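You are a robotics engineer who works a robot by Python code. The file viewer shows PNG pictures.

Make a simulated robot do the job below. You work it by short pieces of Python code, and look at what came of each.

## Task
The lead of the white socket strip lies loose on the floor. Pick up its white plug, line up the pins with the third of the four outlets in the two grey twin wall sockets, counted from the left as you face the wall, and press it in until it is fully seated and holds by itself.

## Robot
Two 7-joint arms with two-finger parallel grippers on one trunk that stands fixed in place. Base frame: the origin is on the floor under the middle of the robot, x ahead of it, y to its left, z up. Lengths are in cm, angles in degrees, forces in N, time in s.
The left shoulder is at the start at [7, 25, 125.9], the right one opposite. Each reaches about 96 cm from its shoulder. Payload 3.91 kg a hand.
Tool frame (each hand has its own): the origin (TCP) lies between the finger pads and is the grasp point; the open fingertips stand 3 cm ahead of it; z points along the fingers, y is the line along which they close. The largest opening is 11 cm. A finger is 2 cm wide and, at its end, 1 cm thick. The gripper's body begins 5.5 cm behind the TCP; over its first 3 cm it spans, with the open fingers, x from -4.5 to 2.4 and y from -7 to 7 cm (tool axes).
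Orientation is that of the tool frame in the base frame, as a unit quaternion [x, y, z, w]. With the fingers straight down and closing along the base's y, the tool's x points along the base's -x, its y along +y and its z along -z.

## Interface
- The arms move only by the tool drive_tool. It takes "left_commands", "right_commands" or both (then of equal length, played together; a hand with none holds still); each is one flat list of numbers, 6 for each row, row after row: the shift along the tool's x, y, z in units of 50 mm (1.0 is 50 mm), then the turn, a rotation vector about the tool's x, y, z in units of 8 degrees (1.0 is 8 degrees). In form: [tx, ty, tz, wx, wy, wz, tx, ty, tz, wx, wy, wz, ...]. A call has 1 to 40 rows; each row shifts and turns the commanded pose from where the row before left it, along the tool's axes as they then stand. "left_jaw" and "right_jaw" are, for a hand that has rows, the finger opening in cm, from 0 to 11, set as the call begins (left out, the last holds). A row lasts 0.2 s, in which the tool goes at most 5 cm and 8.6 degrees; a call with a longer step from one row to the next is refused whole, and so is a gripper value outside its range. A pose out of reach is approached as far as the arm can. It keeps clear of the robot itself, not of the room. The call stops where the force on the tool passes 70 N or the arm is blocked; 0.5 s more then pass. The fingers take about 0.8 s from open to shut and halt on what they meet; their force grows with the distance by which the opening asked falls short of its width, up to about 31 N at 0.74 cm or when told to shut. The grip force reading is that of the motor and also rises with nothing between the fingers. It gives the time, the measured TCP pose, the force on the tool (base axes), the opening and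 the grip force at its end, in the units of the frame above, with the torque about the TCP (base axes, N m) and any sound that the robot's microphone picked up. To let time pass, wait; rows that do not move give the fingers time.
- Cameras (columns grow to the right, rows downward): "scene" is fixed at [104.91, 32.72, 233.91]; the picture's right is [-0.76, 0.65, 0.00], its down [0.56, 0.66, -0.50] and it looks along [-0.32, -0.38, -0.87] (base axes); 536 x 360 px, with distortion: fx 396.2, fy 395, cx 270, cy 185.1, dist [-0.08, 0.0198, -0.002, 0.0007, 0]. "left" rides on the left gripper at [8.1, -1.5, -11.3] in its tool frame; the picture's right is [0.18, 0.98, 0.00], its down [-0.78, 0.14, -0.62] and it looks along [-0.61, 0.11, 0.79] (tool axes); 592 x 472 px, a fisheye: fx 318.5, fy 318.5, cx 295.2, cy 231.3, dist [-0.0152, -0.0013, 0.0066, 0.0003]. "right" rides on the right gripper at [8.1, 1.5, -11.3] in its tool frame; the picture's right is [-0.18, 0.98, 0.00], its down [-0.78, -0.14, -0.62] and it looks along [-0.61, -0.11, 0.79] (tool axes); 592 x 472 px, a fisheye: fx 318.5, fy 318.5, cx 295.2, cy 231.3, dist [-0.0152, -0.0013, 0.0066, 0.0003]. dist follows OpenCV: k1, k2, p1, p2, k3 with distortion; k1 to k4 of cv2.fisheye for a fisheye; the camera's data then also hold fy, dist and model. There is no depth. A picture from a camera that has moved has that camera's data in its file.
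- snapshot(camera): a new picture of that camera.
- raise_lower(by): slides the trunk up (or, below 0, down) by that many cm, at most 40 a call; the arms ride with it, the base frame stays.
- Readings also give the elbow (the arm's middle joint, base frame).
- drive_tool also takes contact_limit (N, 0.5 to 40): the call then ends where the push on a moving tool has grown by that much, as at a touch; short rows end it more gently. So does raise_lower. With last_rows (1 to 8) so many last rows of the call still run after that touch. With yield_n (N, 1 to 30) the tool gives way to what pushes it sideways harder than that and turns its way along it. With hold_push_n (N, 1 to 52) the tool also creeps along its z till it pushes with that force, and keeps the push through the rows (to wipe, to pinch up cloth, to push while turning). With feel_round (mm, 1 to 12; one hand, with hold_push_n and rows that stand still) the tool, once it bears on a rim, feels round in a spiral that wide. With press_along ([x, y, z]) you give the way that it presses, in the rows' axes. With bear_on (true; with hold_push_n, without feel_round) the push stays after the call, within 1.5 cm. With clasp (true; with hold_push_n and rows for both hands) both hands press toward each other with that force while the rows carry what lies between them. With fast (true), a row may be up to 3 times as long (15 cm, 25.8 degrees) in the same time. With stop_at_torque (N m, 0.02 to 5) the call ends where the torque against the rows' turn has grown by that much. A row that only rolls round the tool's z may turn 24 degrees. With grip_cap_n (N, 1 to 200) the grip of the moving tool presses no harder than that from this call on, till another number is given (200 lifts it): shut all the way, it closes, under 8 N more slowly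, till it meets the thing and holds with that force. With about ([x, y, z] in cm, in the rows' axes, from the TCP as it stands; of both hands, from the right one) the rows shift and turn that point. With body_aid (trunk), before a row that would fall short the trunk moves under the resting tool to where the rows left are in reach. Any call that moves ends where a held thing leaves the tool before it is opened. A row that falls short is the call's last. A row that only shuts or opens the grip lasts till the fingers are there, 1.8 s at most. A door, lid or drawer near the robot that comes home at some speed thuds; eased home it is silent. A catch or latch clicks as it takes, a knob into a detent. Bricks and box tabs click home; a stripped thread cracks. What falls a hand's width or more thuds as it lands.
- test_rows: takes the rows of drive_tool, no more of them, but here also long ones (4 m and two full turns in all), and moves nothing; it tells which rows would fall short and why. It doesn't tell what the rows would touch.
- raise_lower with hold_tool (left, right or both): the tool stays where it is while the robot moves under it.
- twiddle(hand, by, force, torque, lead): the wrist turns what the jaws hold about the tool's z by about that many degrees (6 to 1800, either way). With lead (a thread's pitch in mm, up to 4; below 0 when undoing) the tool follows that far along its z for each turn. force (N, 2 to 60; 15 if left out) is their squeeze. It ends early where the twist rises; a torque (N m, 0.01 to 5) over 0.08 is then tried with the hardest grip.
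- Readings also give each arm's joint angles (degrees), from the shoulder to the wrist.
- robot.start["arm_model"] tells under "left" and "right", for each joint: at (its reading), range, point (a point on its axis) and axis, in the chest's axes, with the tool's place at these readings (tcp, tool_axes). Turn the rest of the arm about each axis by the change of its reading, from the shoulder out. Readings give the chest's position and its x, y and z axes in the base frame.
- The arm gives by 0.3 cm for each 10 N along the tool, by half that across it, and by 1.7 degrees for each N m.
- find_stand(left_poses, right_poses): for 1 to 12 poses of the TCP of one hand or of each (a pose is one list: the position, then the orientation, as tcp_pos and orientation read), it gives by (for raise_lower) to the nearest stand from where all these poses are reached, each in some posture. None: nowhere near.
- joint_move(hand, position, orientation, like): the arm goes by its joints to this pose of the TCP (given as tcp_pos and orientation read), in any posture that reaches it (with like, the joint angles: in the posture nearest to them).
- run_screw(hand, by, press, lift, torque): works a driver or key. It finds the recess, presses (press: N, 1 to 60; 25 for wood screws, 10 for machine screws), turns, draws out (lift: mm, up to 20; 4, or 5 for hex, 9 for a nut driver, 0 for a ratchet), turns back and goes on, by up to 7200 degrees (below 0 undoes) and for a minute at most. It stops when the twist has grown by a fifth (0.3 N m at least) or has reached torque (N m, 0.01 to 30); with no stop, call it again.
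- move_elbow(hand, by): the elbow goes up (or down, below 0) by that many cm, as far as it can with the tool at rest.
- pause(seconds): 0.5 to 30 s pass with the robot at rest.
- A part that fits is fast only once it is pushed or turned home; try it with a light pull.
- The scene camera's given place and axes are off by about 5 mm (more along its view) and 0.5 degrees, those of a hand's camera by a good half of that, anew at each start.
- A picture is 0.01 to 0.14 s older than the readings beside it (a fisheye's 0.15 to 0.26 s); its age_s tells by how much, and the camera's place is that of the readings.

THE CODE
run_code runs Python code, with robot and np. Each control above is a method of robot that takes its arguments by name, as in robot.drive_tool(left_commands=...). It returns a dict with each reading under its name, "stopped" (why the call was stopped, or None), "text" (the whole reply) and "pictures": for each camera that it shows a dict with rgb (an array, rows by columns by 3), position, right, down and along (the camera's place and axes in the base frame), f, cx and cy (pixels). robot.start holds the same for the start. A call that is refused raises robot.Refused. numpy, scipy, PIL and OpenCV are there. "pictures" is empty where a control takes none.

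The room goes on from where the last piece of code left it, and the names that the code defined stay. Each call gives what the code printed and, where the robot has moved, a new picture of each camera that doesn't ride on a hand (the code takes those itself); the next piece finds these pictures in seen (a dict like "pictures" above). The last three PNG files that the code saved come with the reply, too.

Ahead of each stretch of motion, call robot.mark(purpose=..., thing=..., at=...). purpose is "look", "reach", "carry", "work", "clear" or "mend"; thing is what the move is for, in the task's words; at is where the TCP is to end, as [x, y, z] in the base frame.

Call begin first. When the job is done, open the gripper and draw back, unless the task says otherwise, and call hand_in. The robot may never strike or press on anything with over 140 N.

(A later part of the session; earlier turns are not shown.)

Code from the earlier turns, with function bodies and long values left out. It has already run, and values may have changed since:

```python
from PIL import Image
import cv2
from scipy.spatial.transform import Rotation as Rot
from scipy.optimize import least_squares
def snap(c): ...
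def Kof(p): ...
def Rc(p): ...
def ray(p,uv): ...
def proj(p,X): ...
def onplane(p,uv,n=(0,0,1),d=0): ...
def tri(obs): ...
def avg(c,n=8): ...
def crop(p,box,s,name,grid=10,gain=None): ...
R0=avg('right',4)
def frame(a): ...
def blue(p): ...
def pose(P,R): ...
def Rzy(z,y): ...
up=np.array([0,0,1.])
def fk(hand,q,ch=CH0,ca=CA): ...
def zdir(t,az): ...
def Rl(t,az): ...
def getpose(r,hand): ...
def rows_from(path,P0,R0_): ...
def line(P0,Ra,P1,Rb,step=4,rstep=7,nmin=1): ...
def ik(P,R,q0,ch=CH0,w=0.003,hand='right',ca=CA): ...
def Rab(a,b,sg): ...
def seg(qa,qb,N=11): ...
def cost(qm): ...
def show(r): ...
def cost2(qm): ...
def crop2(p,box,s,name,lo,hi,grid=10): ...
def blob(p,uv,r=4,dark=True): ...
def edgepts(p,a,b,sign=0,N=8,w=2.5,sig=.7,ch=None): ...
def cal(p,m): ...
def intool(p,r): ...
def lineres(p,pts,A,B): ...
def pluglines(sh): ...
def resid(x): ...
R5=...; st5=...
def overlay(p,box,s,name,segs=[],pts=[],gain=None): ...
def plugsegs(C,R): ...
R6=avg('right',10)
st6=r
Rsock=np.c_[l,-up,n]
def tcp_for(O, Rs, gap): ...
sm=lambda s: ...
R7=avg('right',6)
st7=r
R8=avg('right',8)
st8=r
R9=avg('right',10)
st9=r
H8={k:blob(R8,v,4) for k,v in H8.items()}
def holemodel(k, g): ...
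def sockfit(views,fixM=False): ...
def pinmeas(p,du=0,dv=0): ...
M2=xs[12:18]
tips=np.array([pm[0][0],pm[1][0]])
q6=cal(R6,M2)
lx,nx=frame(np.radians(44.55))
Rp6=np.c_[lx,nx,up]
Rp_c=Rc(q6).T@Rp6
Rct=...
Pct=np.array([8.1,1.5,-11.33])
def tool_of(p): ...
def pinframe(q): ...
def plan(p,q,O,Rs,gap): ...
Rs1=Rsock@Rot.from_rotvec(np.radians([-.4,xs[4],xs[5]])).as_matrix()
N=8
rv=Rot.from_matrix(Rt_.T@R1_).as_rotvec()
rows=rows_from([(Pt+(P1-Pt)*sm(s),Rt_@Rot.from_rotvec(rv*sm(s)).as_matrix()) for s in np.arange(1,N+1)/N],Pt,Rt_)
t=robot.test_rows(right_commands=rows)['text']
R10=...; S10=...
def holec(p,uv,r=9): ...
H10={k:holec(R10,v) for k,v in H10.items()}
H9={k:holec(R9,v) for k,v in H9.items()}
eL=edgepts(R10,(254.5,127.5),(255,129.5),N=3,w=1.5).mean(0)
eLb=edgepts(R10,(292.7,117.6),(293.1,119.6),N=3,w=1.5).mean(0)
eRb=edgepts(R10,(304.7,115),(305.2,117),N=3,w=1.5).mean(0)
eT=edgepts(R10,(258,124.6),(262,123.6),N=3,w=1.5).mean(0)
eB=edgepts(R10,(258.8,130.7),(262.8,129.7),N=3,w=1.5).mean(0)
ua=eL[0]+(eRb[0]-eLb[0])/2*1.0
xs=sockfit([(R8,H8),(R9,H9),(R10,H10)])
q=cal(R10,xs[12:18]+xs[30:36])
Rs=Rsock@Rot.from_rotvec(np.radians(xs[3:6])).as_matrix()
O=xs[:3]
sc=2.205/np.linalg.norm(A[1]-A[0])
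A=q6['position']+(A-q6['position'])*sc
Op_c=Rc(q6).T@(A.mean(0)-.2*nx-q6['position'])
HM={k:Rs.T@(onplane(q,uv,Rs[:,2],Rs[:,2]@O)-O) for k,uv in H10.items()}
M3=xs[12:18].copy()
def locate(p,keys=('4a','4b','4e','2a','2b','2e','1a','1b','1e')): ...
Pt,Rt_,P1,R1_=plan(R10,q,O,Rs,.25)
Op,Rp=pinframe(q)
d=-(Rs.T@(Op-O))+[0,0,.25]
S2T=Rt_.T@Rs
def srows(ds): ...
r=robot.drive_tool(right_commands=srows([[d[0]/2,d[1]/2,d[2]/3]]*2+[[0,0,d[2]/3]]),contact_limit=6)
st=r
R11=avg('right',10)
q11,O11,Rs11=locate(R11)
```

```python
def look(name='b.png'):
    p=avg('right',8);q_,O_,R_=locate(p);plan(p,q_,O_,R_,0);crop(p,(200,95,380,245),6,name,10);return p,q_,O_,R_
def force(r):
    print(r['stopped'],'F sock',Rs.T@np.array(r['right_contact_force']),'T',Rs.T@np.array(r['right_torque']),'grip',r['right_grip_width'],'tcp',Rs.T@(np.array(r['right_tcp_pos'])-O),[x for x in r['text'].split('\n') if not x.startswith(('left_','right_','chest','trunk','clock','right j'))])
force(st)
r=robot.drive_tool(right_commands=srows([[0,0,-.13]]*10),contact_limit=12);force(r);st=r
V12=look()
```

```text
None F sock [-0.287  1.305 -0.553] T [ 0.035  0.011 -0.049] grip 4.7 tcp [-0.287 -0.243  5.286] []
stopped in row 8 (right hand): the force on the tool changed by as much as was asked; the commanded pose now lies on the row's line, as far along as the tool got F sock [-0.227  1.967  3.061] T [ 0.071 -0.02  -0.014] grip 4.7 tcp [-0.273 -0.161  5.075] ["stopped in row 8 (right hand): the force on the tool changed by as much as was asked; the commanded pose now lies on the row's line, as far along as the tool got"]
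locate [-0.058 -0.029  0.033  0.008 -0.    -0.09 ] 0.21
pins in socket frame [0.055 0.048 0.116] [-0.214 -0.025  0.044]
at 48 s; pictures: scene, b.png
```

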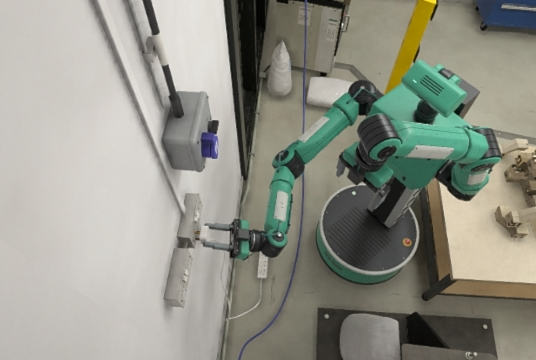

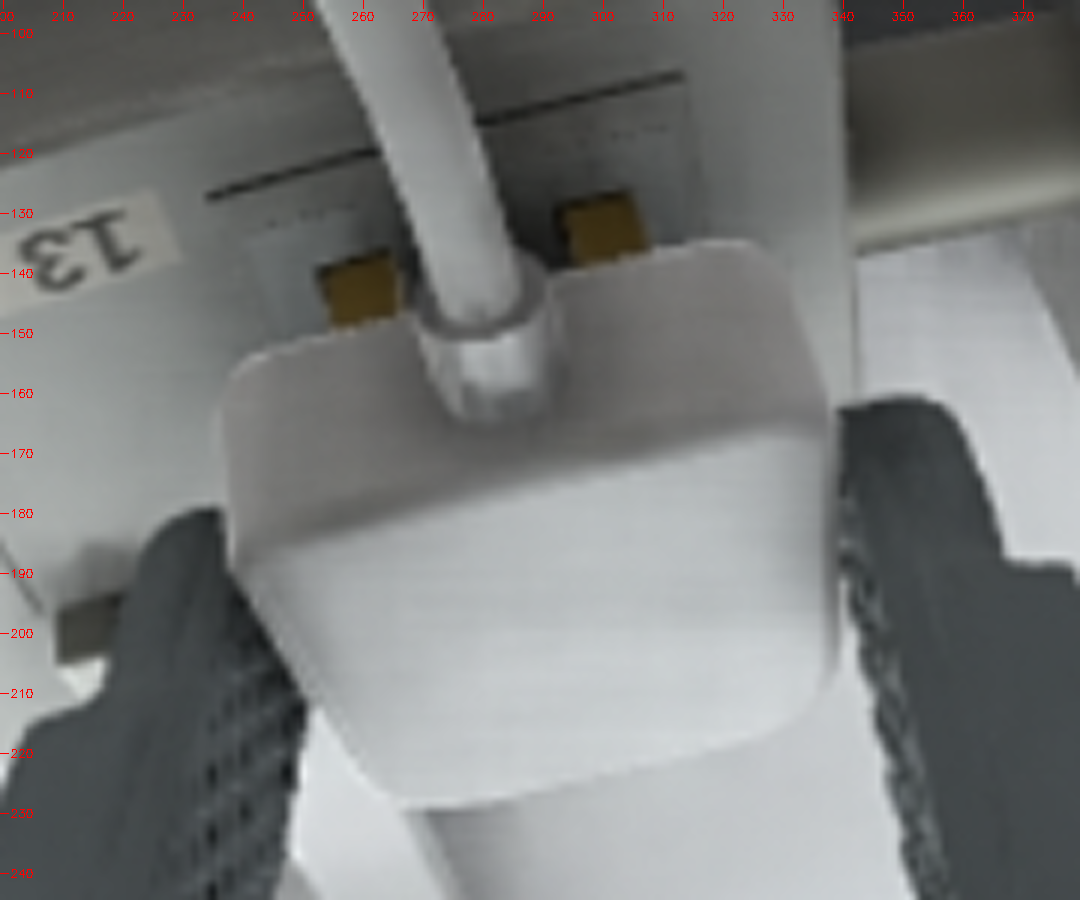

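```python
p=avg('right',24);q12=V12[1]
crop2(p,(243,115,317,157),16,'a.png',0,120,5)
def holesegs(O_,R_): 
    out=[]
    for cx in (-1.1,1.1):
        c=[O_+R_@[cx+a*.34,b*.215+.01,0] for a,b in [(-1,-1),(1,-1),(1,1),(-1,1)]];out+=[(c[i],c[(i+1)%4]) for i in range(4)]
    return out
qq=dict(q12);qq['rgb']=np.clip(p['rgb']*2.1,0,255).astype(np.uint8);overlay(qq,(243,115,317,157),16,'b.png',holesegs(V12[2],V12[3]))
qq=dict(q11);qq['rgb']=np.clip(R11['rgb']*2.,0,255).astype(np.uint8);overlay(qq,(243,115,317,157),16,'c.png',holesegs(O11,Rs11))
```

```text
at 48 s; pictures: a.png, b.png, c.png
```

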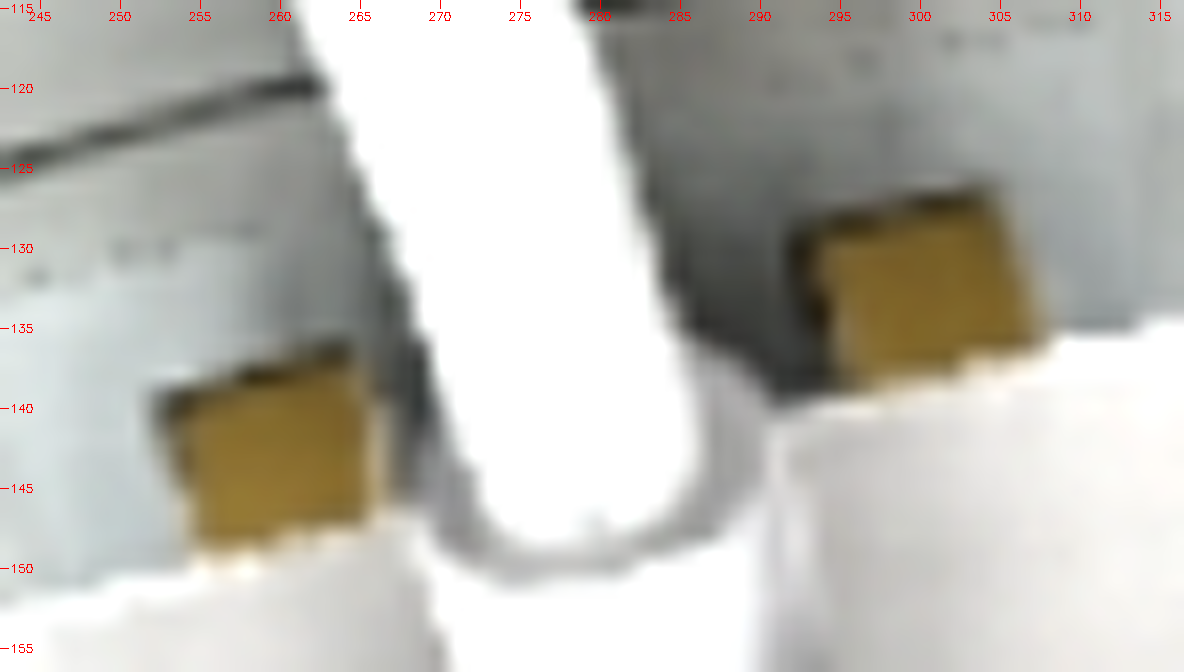

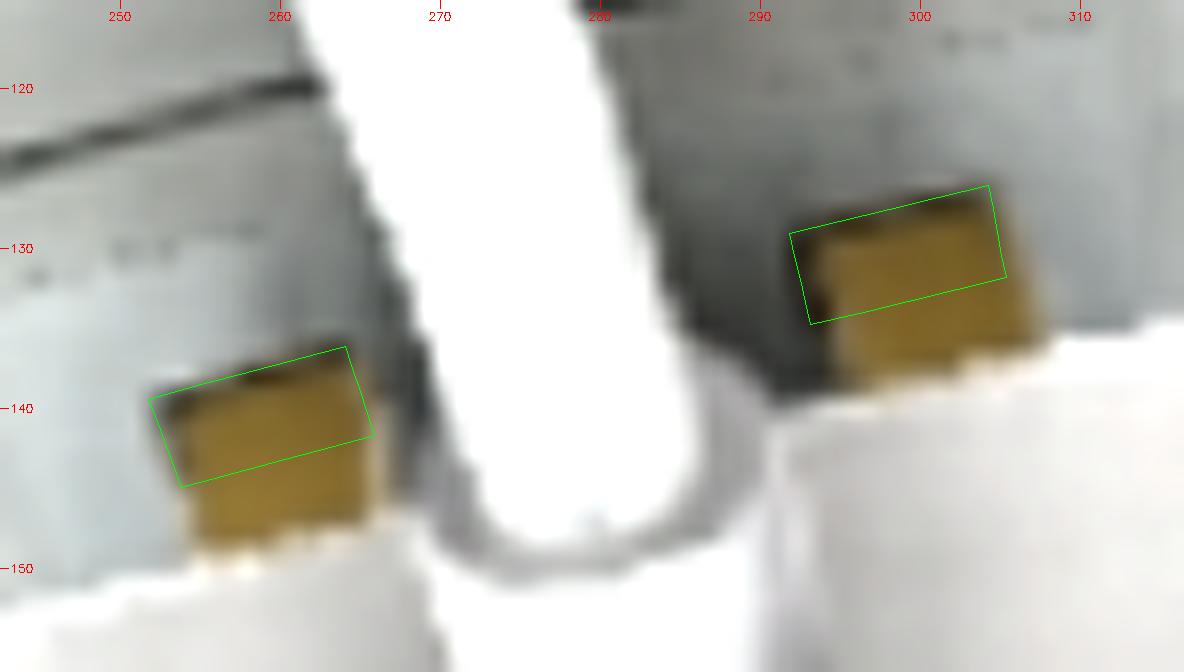

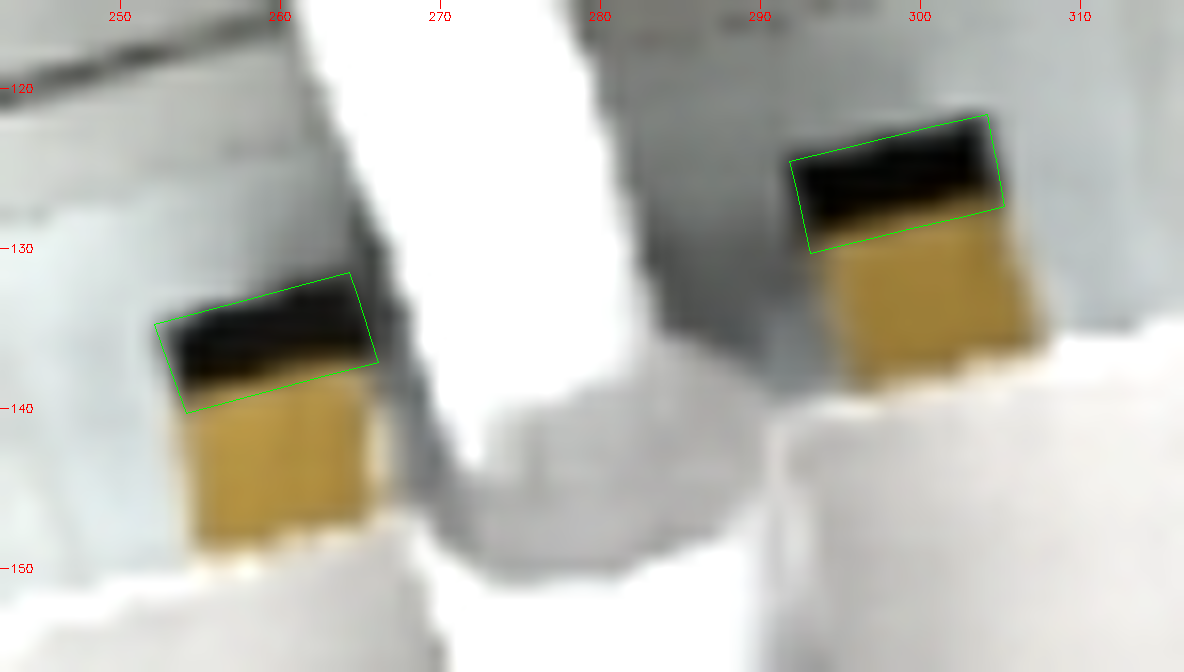

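```python
ax=[float(v) for v in S2T@[0,0,-1]];print(ax)
r=robot.drive_tool(right_commands=[0.]*6*3,hold_push_n=22,feel_round=2,press_along=ax);force(r);st=r;print(r['clock'])
V13=look();S13=avg('scene',4);crop(S13,(160,190,260,270),10,'c.png',10)
```

```text
[0.37303139283367825, -0.11658515862989177, 0.9204648177675278]
stopped in row 3 (right hand): it sank and bears again, or is held from two sides; the commanded pose is now the measured one F sock [ 0.695 -0.357  5.655] T [-0.086  0.21   0.002] grip 4.62 tcp [-0.313  0.011  3.931] ['the right tool went since the first touch: [0.77, -1.02, -0.03]', 'stopped in row 3 (right hand): it sank and bears again, or is held from two sides; the commanded pose is now the measured one']
53.7
locate [-0.078 -0.08  -0.008  0.03  -0.036 -0.012] 0.22
pins in socket frame [-0.098  0.139 -1.151] [ 0.402 -0.217  0.027]
at 54 s; pictures: scene, b.png, c.png
```

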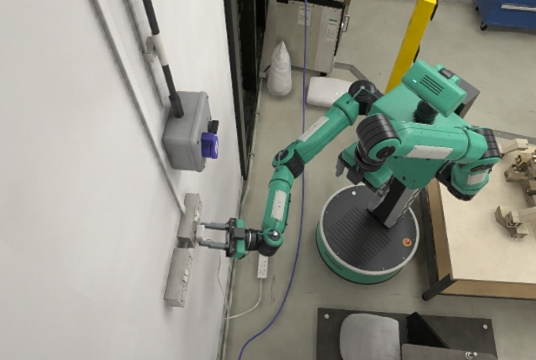

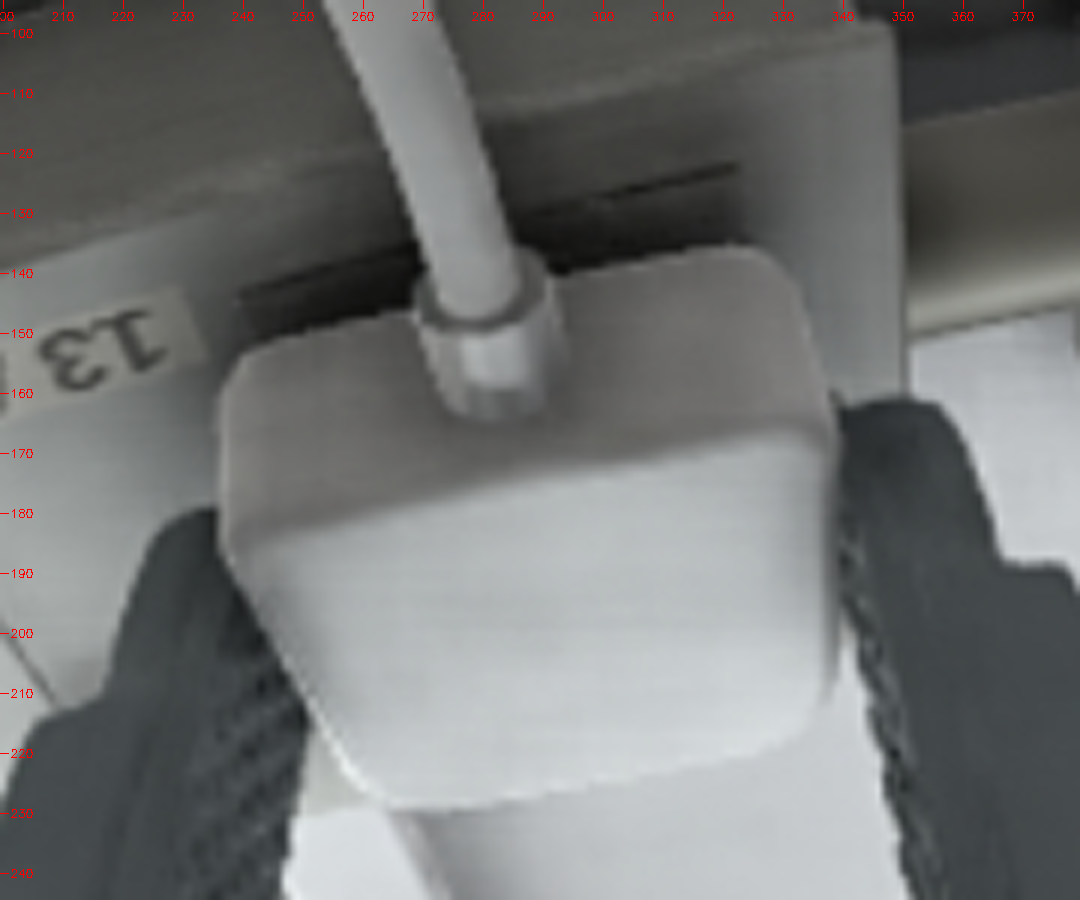

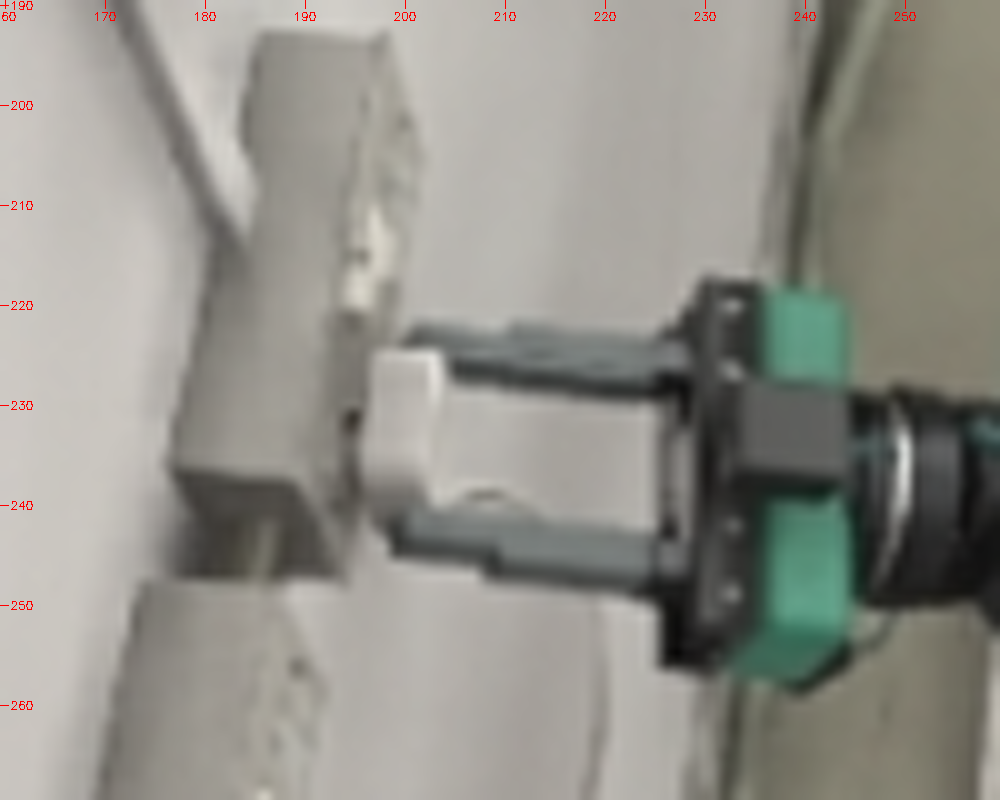

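```python
p13=avg('right',20);q13=dict(V13[1]);q13['rgb']=p13['rgb']
crop(p13,(222,112,356,242),8,'a.png');crop(R11,(222,112,356,242),8,'b.png')
def edgeang(q,O_,R_,pts,y):
    X=(onplane(q,pts,R_[:,1],R_[:,1]@O_+y)-O_)@R_;k=np.polyfit(X[:,0],X[:,2],1);return np.degrees(np.arctan(k[0])),k[1]
f11=np.r_[edgepts(R11,(246,153),(252,151.2),N=3),edgepts(R11,(310,136.6),(316,135.3),N=3)]
f13=np.r_[edgepts(p13,(248,151),(262,147.5),N=5),edgepts(p13,(298,139.2),(314,136),N=5)]
print('before',edgeang(q11,O11,Rs11,f11,1.22),'now',edgeang(q13,V13[2],V13[3],f13,1.22))
```

```text
before (np.float64(-0.55448187534354), np.float64(2.283534069863606)) now (np.float64(3.292811312378793), np.float64(0.5938227036023874))
at 54 s; pictures: a.png, b.png
```

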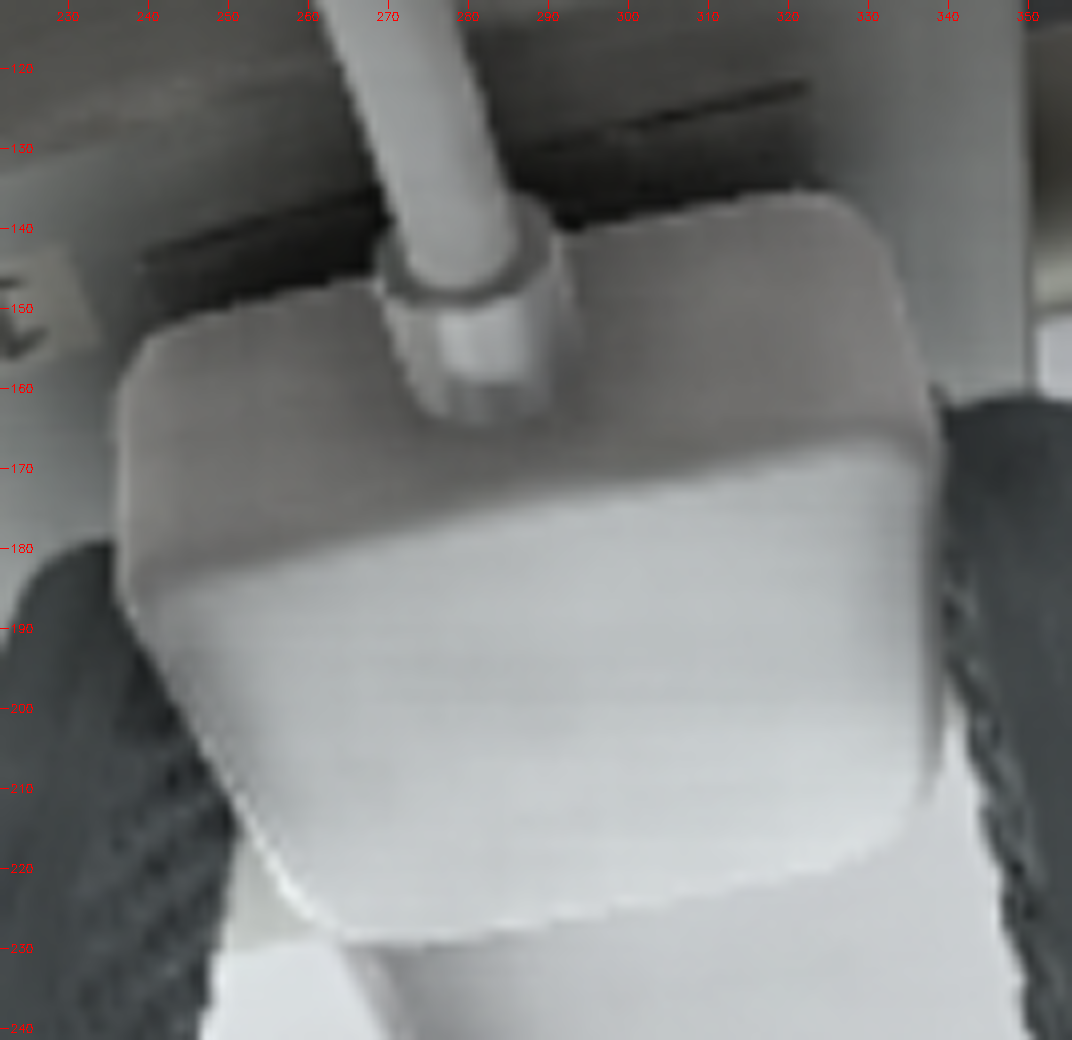

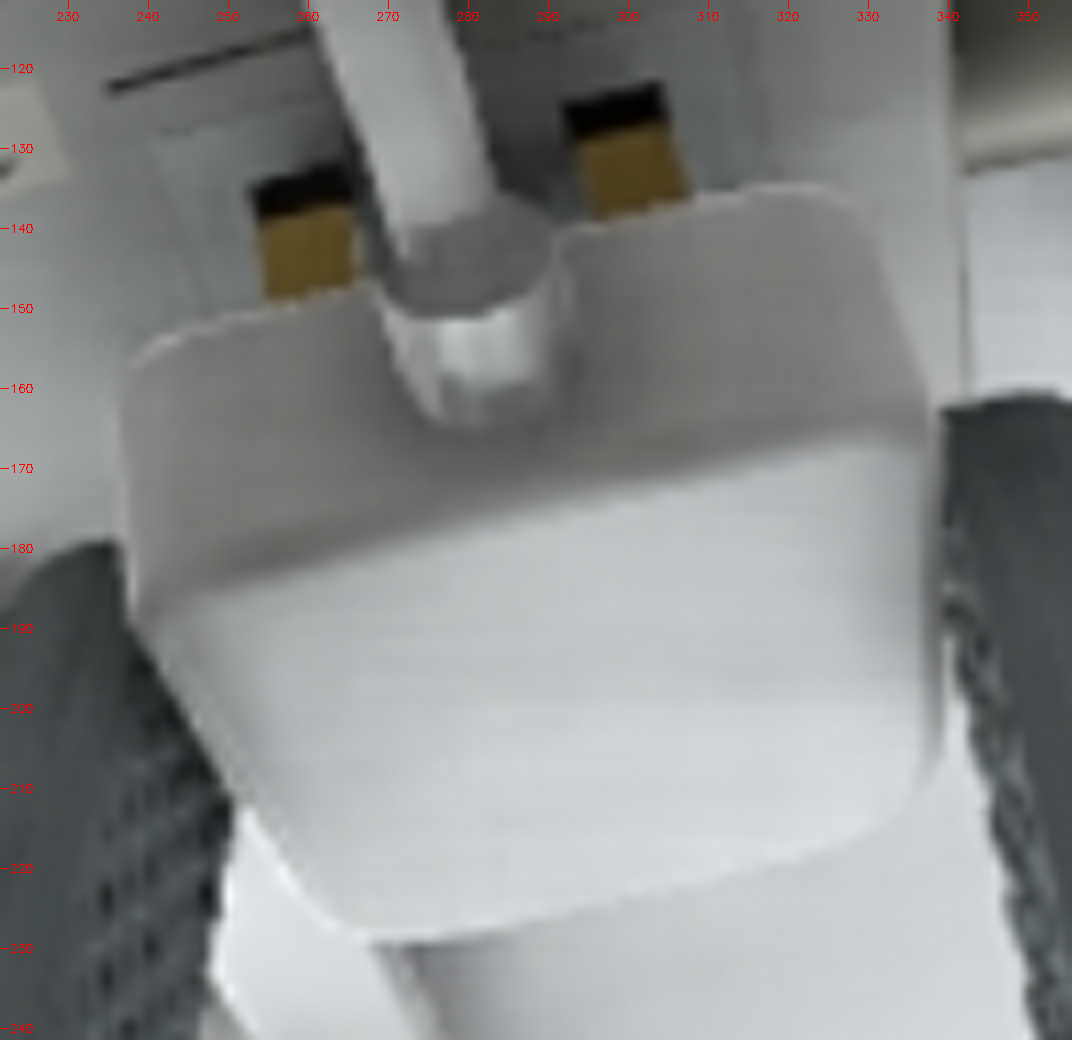

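```python
Pt,Rt_=tool_of(V13[0]);O_,R_=V13[2],V13[3];piv=O_+R_@[0,-1.1,-.5]
path=[]
for s in np.r_[np.arange(1,6)/5,1,1,1]:
    D=Rot.from_rotvec(R_@np.radians([-.4*s,4.6*s,0])).as_matrix();path.append((piv+D@(Pt-piv),D@Rt_))
rows=rows_from(path,Pt,Rt_);print(robot.test_rows(right_commands=rows)['text'])
ax=[float(v) for v in path[2][1].T@R_@[0,0,-1]]
r=robot.drive_tool(right_commands=rows,hold_push_n=16,press_along=ax);force(r);st=r
def gapinfo(V,y=1.22):
    p=V[0];f=np.r_[edgepts(p,(248,151),(262,147.5),N=5,w=4),edgepts(p,(298,139.2),(314,136),N=5,w=4)];print('edge px',f[2],f[7],'yaw,gap',edgeang(V[1],V[2],V[3],f,y))
V14=look();gapinfo(V13);gapinfo(V14);S14=avg('scene',4);crop(S14,(160,190,260,270),10,'c.png',10)
```

```text
every row is in reach
None F sock [-6.195  1.202 16.334] T [0.063 0.24  0.01 ] grip 4.56 tcp [-0.072 -0.016  3.747] []
locate [-0.016 -0.01   0.123  0.002 -0.025  0.009] 0.17
pins in socket frame [-0.186  0.157 -1.261] [-0.025  4.283 -0.082]
edge px [254.927 148.959] [306.078 137.992] yaw,gap (np.float64(3.292811312378793), np.float64(0.5938227036023874))
edge px [254.951 149.056] [306.333 139.267] yaw,gap (np.float64(0.791986849106841), np.float64(0.4869405264811588))
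at 56 s; pictures: scene, b.png, c.png
```

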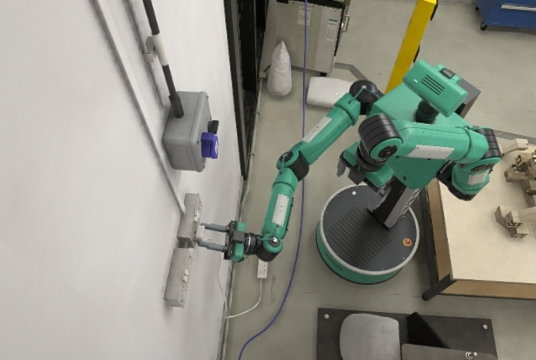

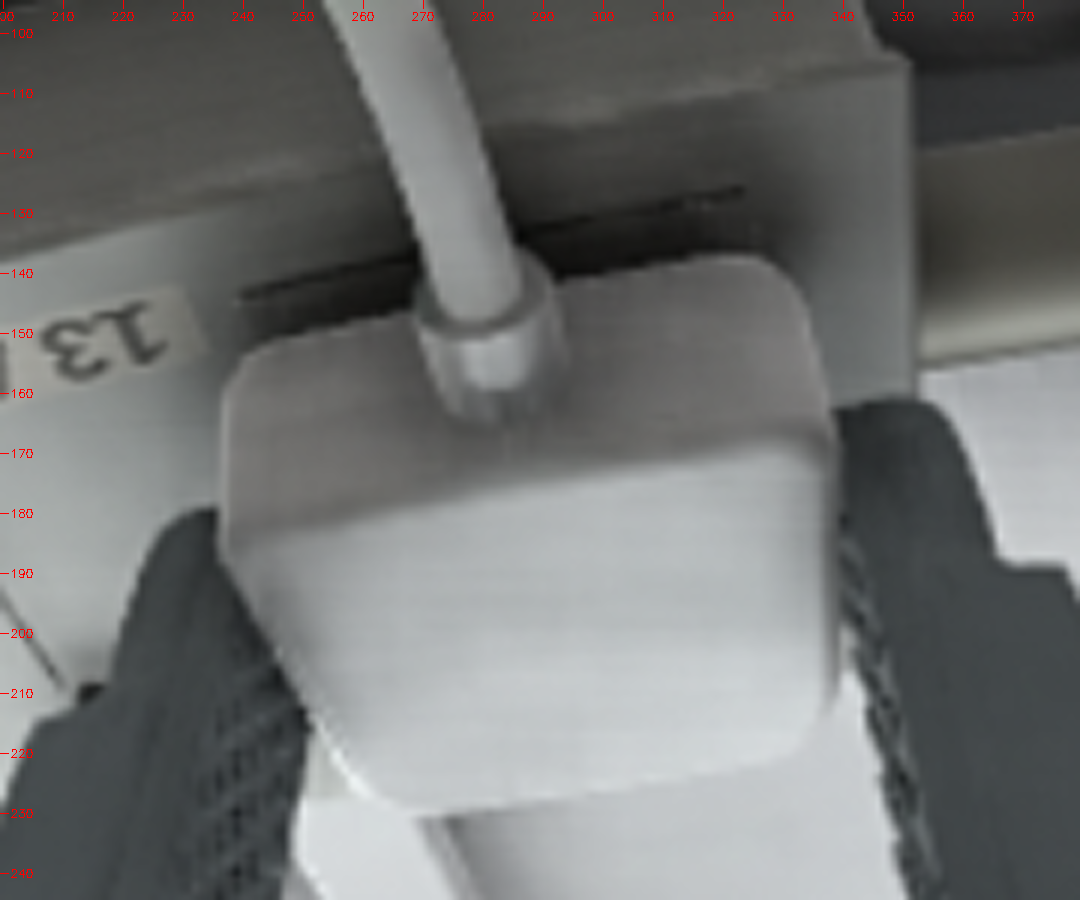

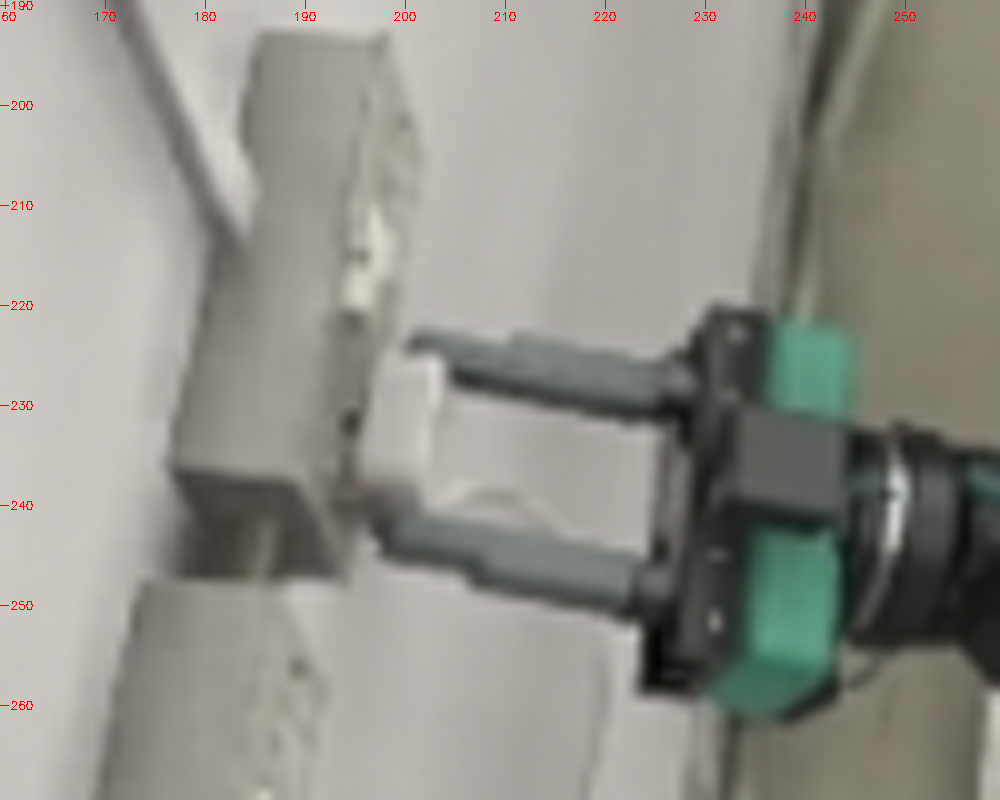

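```python
Pt,Rt_=tool_of(V14[0]);S2T=Rt_.T@V14[3];ax=[float(v) for v in S2T@[0,0,-1]]
r=robot.drive_tool(right_commands=srows([[-.04,0,0]]*2+[[0,0,0]]*7),hold_push_n=36,press_along=ax);force(r);st=r
V15=look();gapinfo(V15);S15=avg('scene',4);crop(S15,(160,190,260,270),10,'c.png',10)
```

```text
None F sock [-9.988  1.894 34.506] T [ 0.089  0.842 -0.139] grip 4.62 tcp [-0.133 -0.228  2.988] ['heard: snap']
locate [ 0.032  0.064 -0.008  0.052  0.011 -0.007] 0.23
pins in socket frame [-0.19   0.035 -2.14 ] [-0.039  4.963 -0.262]
edge px [255.121 149.735] [306.373 139.463] yaw,gap (np.float64(-0.12151434246796139), np.float64(-0.23279157582004217))
at 58 s; pictures: scene, b.png, c.png
```

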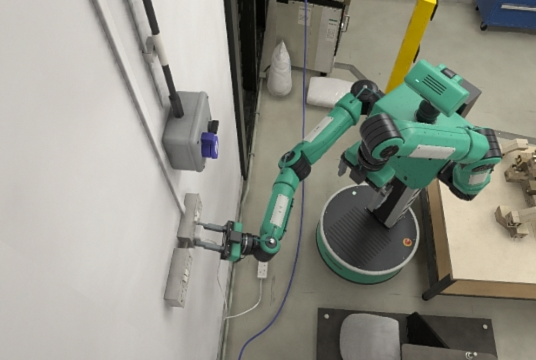

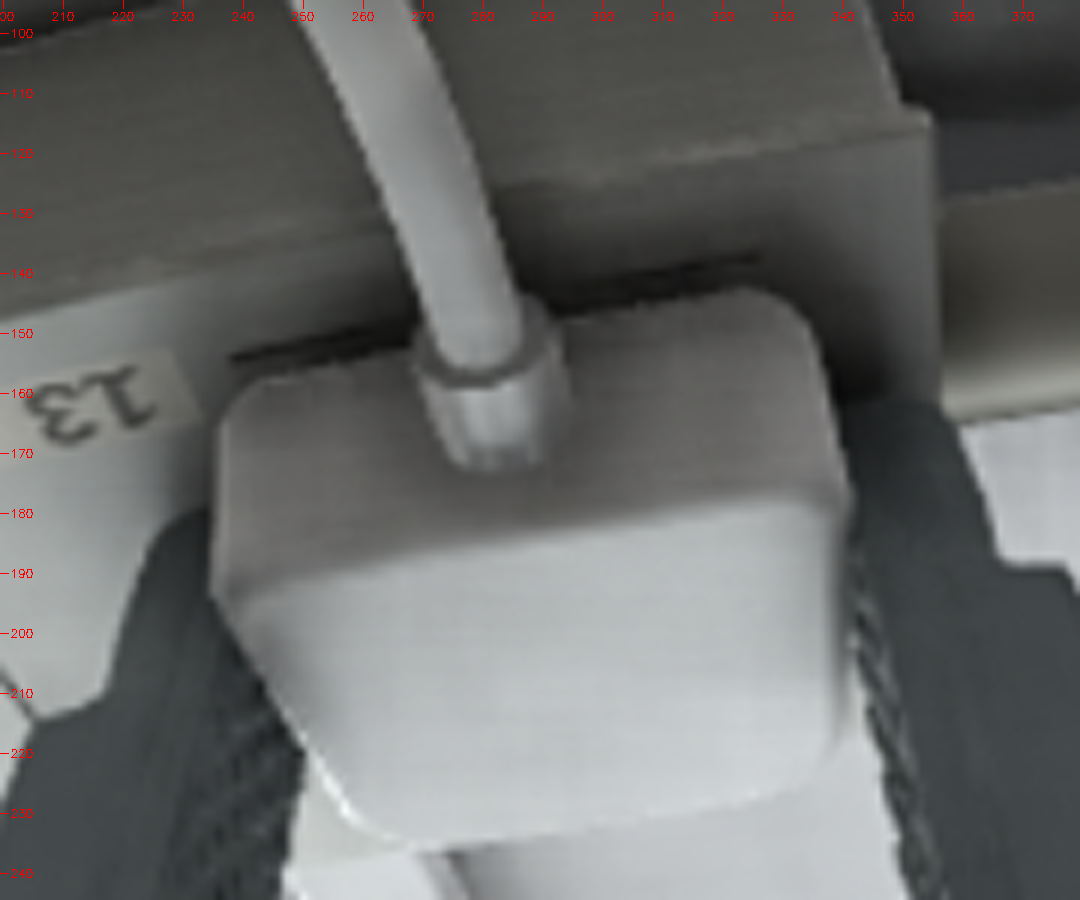

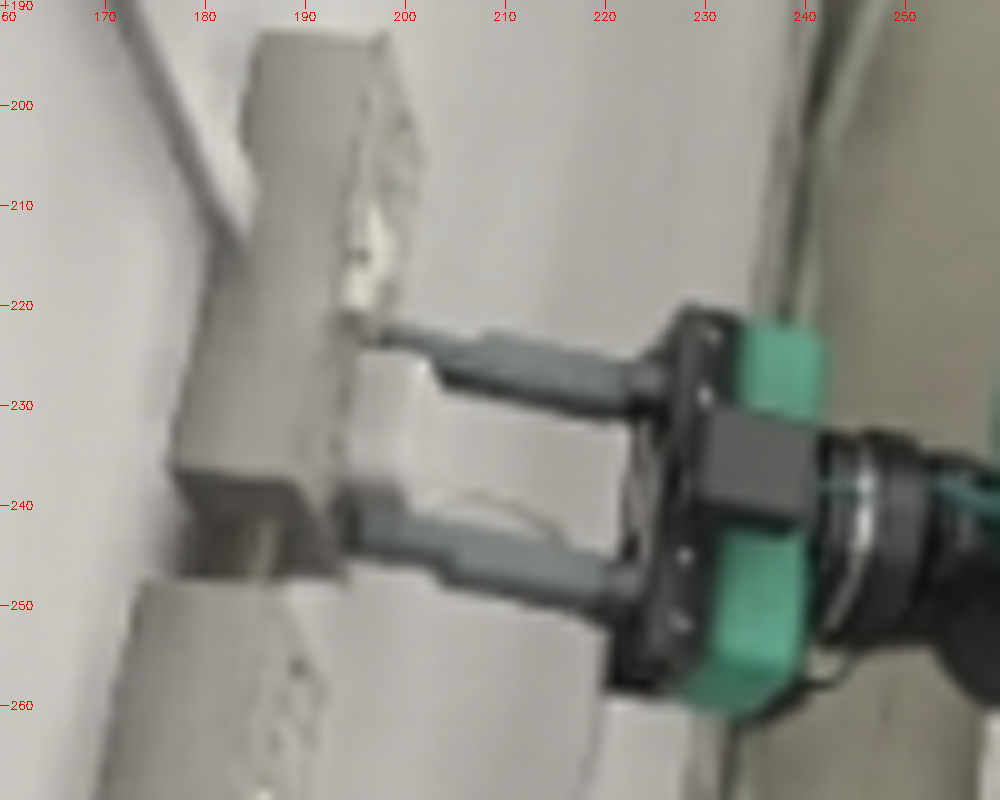

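```python
p15=avg('right',20)
f15=np.r_[edgepts(p15,(248,156),(262,153),N=5,w=2),edgepts(p15,(298,146.3),(314,143.5),N=5,w=2)];print(f15)
print('now',edgeang(V15[1],V15[2],V15[3],f15,1.22))
f12=np.r_[edgepts(V12[0],(246,153),(252,151.2),N=3),edgepts(V12[0],(310,136.6),(316,135.3),N=3)]
print('at first touch',edgeang(V12[1],V12[2],V12[3],f12,1.22))
Pt,Rt_=tool_of(V15[0])
for fx in (1,-1):
    for fy in (2.4,-2.4): print('fingertip',V15[3].T@(Pt+Rt_@[fx*.97,fy,3]-V15[2]))
S15=avg('scene',20)
ims=[cv2.resize(s['rgb'][205:255,180:220],None,fx=12,fy=12,interpolation=cv2.INTER_CUBIC) for s in (S10,S14,S15)];Image.fromarray(np.hstack(ims)).save('c.png')
crop2(p15,(222,120,362,200),8,'a.png',0,130)
```

```text
[[248.168 156.782]
 [251.605 155.739]
 [255.168 155.282]
 [258.689 154.63 ]
 [262.168 153.782]
 [298.103 146.891]
 [302.086 146.093]
 [306.069 145.294]
 [310.103 144.791]
 [314.138 144.288]]
now (np.float64(0.25928842353622683), np.float64(0.15226493447846615))
at first touch (np.float64(0.36583027452338196), np.float64(1.9041540887511224))
fingertip [ 2.459 -0.514 -0.147]
fingertip [-2.339 -0.52  -0.295]
fingertip [ 2.438 -2.314  0.577]
fingertip [-2.36  -2.319  0.429]
at 58 s; pictures: c.png, a.png
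```

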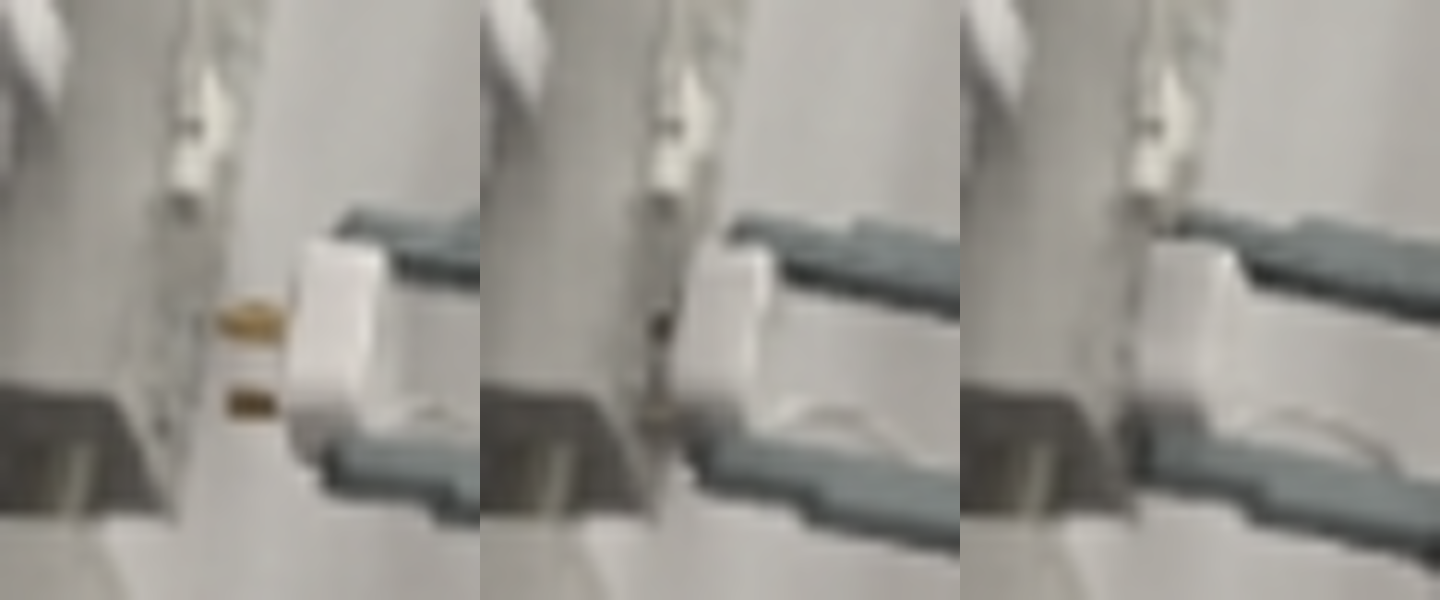

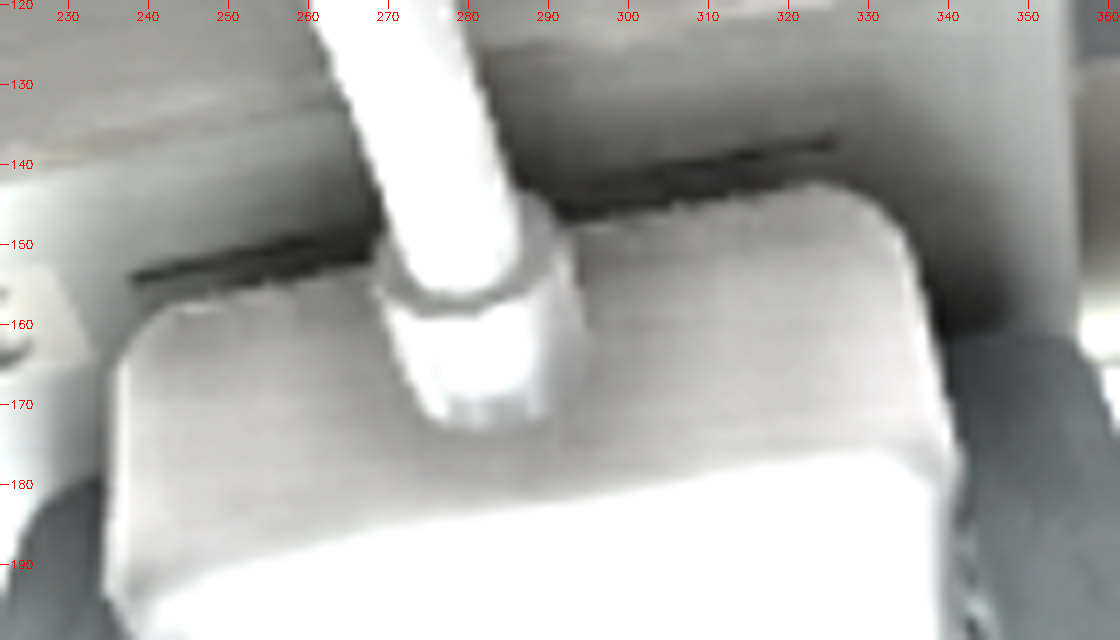

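```python
S2T=Rt_.T@V15[3];ax=[float(v) for v in S2T@[0,0,1]]
r=robot.drive_tool(right_commands=srows([[-.04,0,0]]*2+[[0,0,0]]*6),hold_push_n=7,press_along=ax);force(r);st=r
V16=look()
def gap2(V,du=0,dv=0):
    q_,O_,R_=V[1:];P=lambda x:proj(q_,O_+R_@[x,1.22,.15])
    f=np.r_[edgepts(V[0],P(-1.6),P(-.95),N=5,w=2.2),edgepts(V[0],P(.75),P(1.5),N=5,w=2.2)];print('yaw,gap',edgeang(q_,O_,R_,f,1.22))
gap2(V15);gap2(V16)
```

```text
None F sock [ 7.534 -4.984 -8.097] T [-0.042 -0.1   -0.044] grip 4.58 tcp [-0.247 -0.099  3.032] []
locate [-0.067  0.076  0.02   0.036 -0.061  0.001] 0.31
pins in socket frame [-0.231  0.04  -2.063] [-0.02   3.818 -0.126]
yaw,gap (np.float64(0.30000749204807), np.float64(0.15352613029830542))
yaw,gap (np.float64(1.590963053381463), np.float64(0.21891453106061837))
at 60 s; pictures: scene, b.png
```

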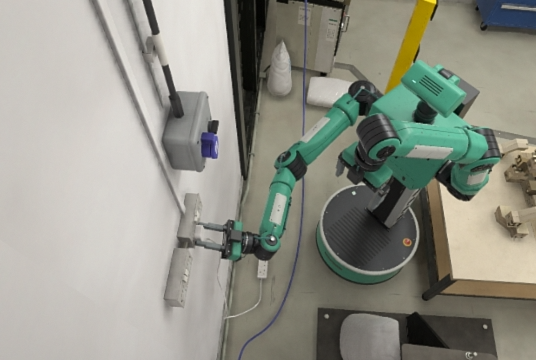

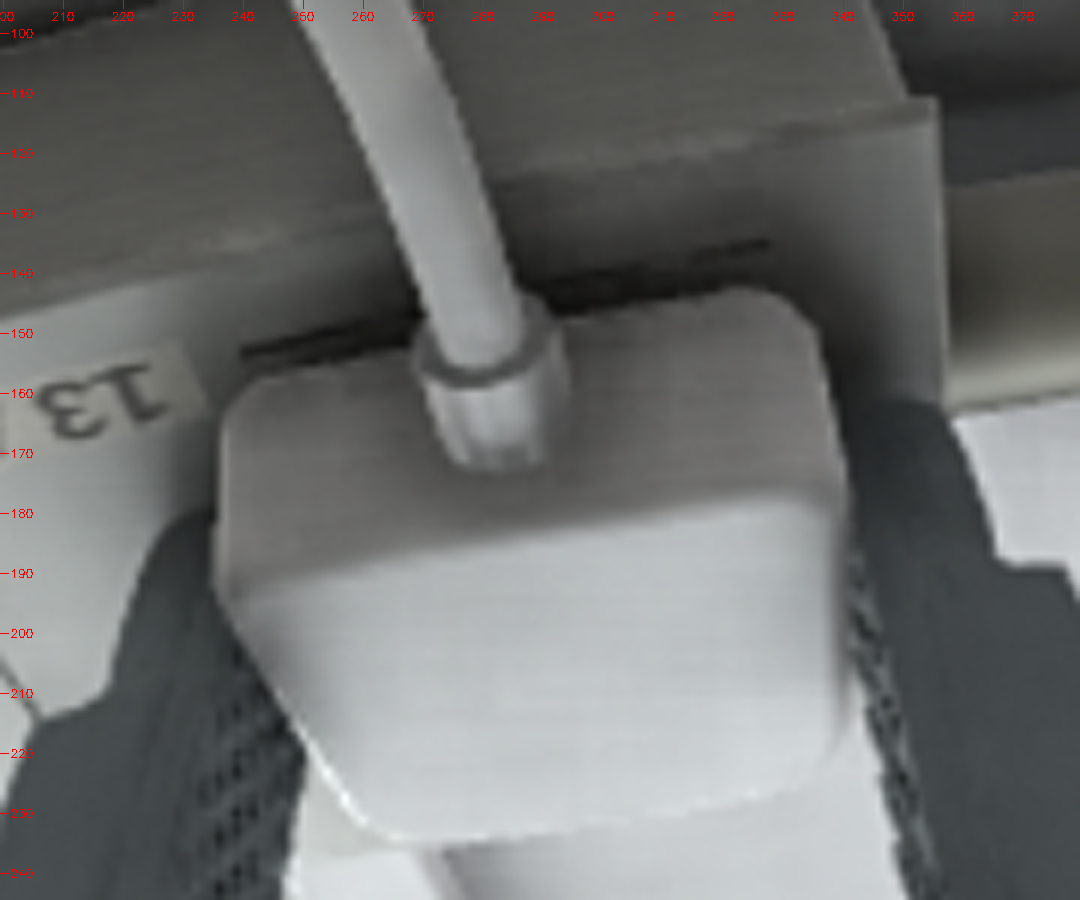

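```python
Pt,Rt_=tool_of(V16[0]);S2T=Rt_.T@V16[3]
robot.mark(purpose='work',thing='press the white plug fully home',at=[float(x) for x in Pt+2.0*Rs[:,2]])
r=robot.drive_tool(right_commands=srows([[.05,0,-.06],[.05,0,0],[0,0,.4],[0,-.05,.7],[0,-.1,.7],[0,-.1,.6]]),right_jaw=5.8);force(r);st=r
V17=look();gap2(V17);crop(V17[0],(0,0,592,472),2,'a.png',50)
Pt,Rt_=tool_of(V17[0])
for fx in (1,-1): print('fingertip',V17[3].T@(Pt+Rt_@[fx*.97,0,3]-V17[2]))
```

```text
None F sock [-0.216  1.307 -0.764] T [ 0.    -0.03   0.014] grip 5.77 tcp [-0.019 -0.226  5.626] []
locate [-0.112  0.18  -0.058 -0.003  0.012 -0.004] 0.2
pins in socket frame [-0.21   0.05   0.504] [0.595 4.221 0.087]
yaw,gap (np.float64(1.7492704973316975), np.float64(0.23330870523669042))
fingertip [ 0.018 -0.522  2.419]
fingertip [-0.001 -2.33   3.123]
at 62 s; pictures: scene, b.png, a.png
```

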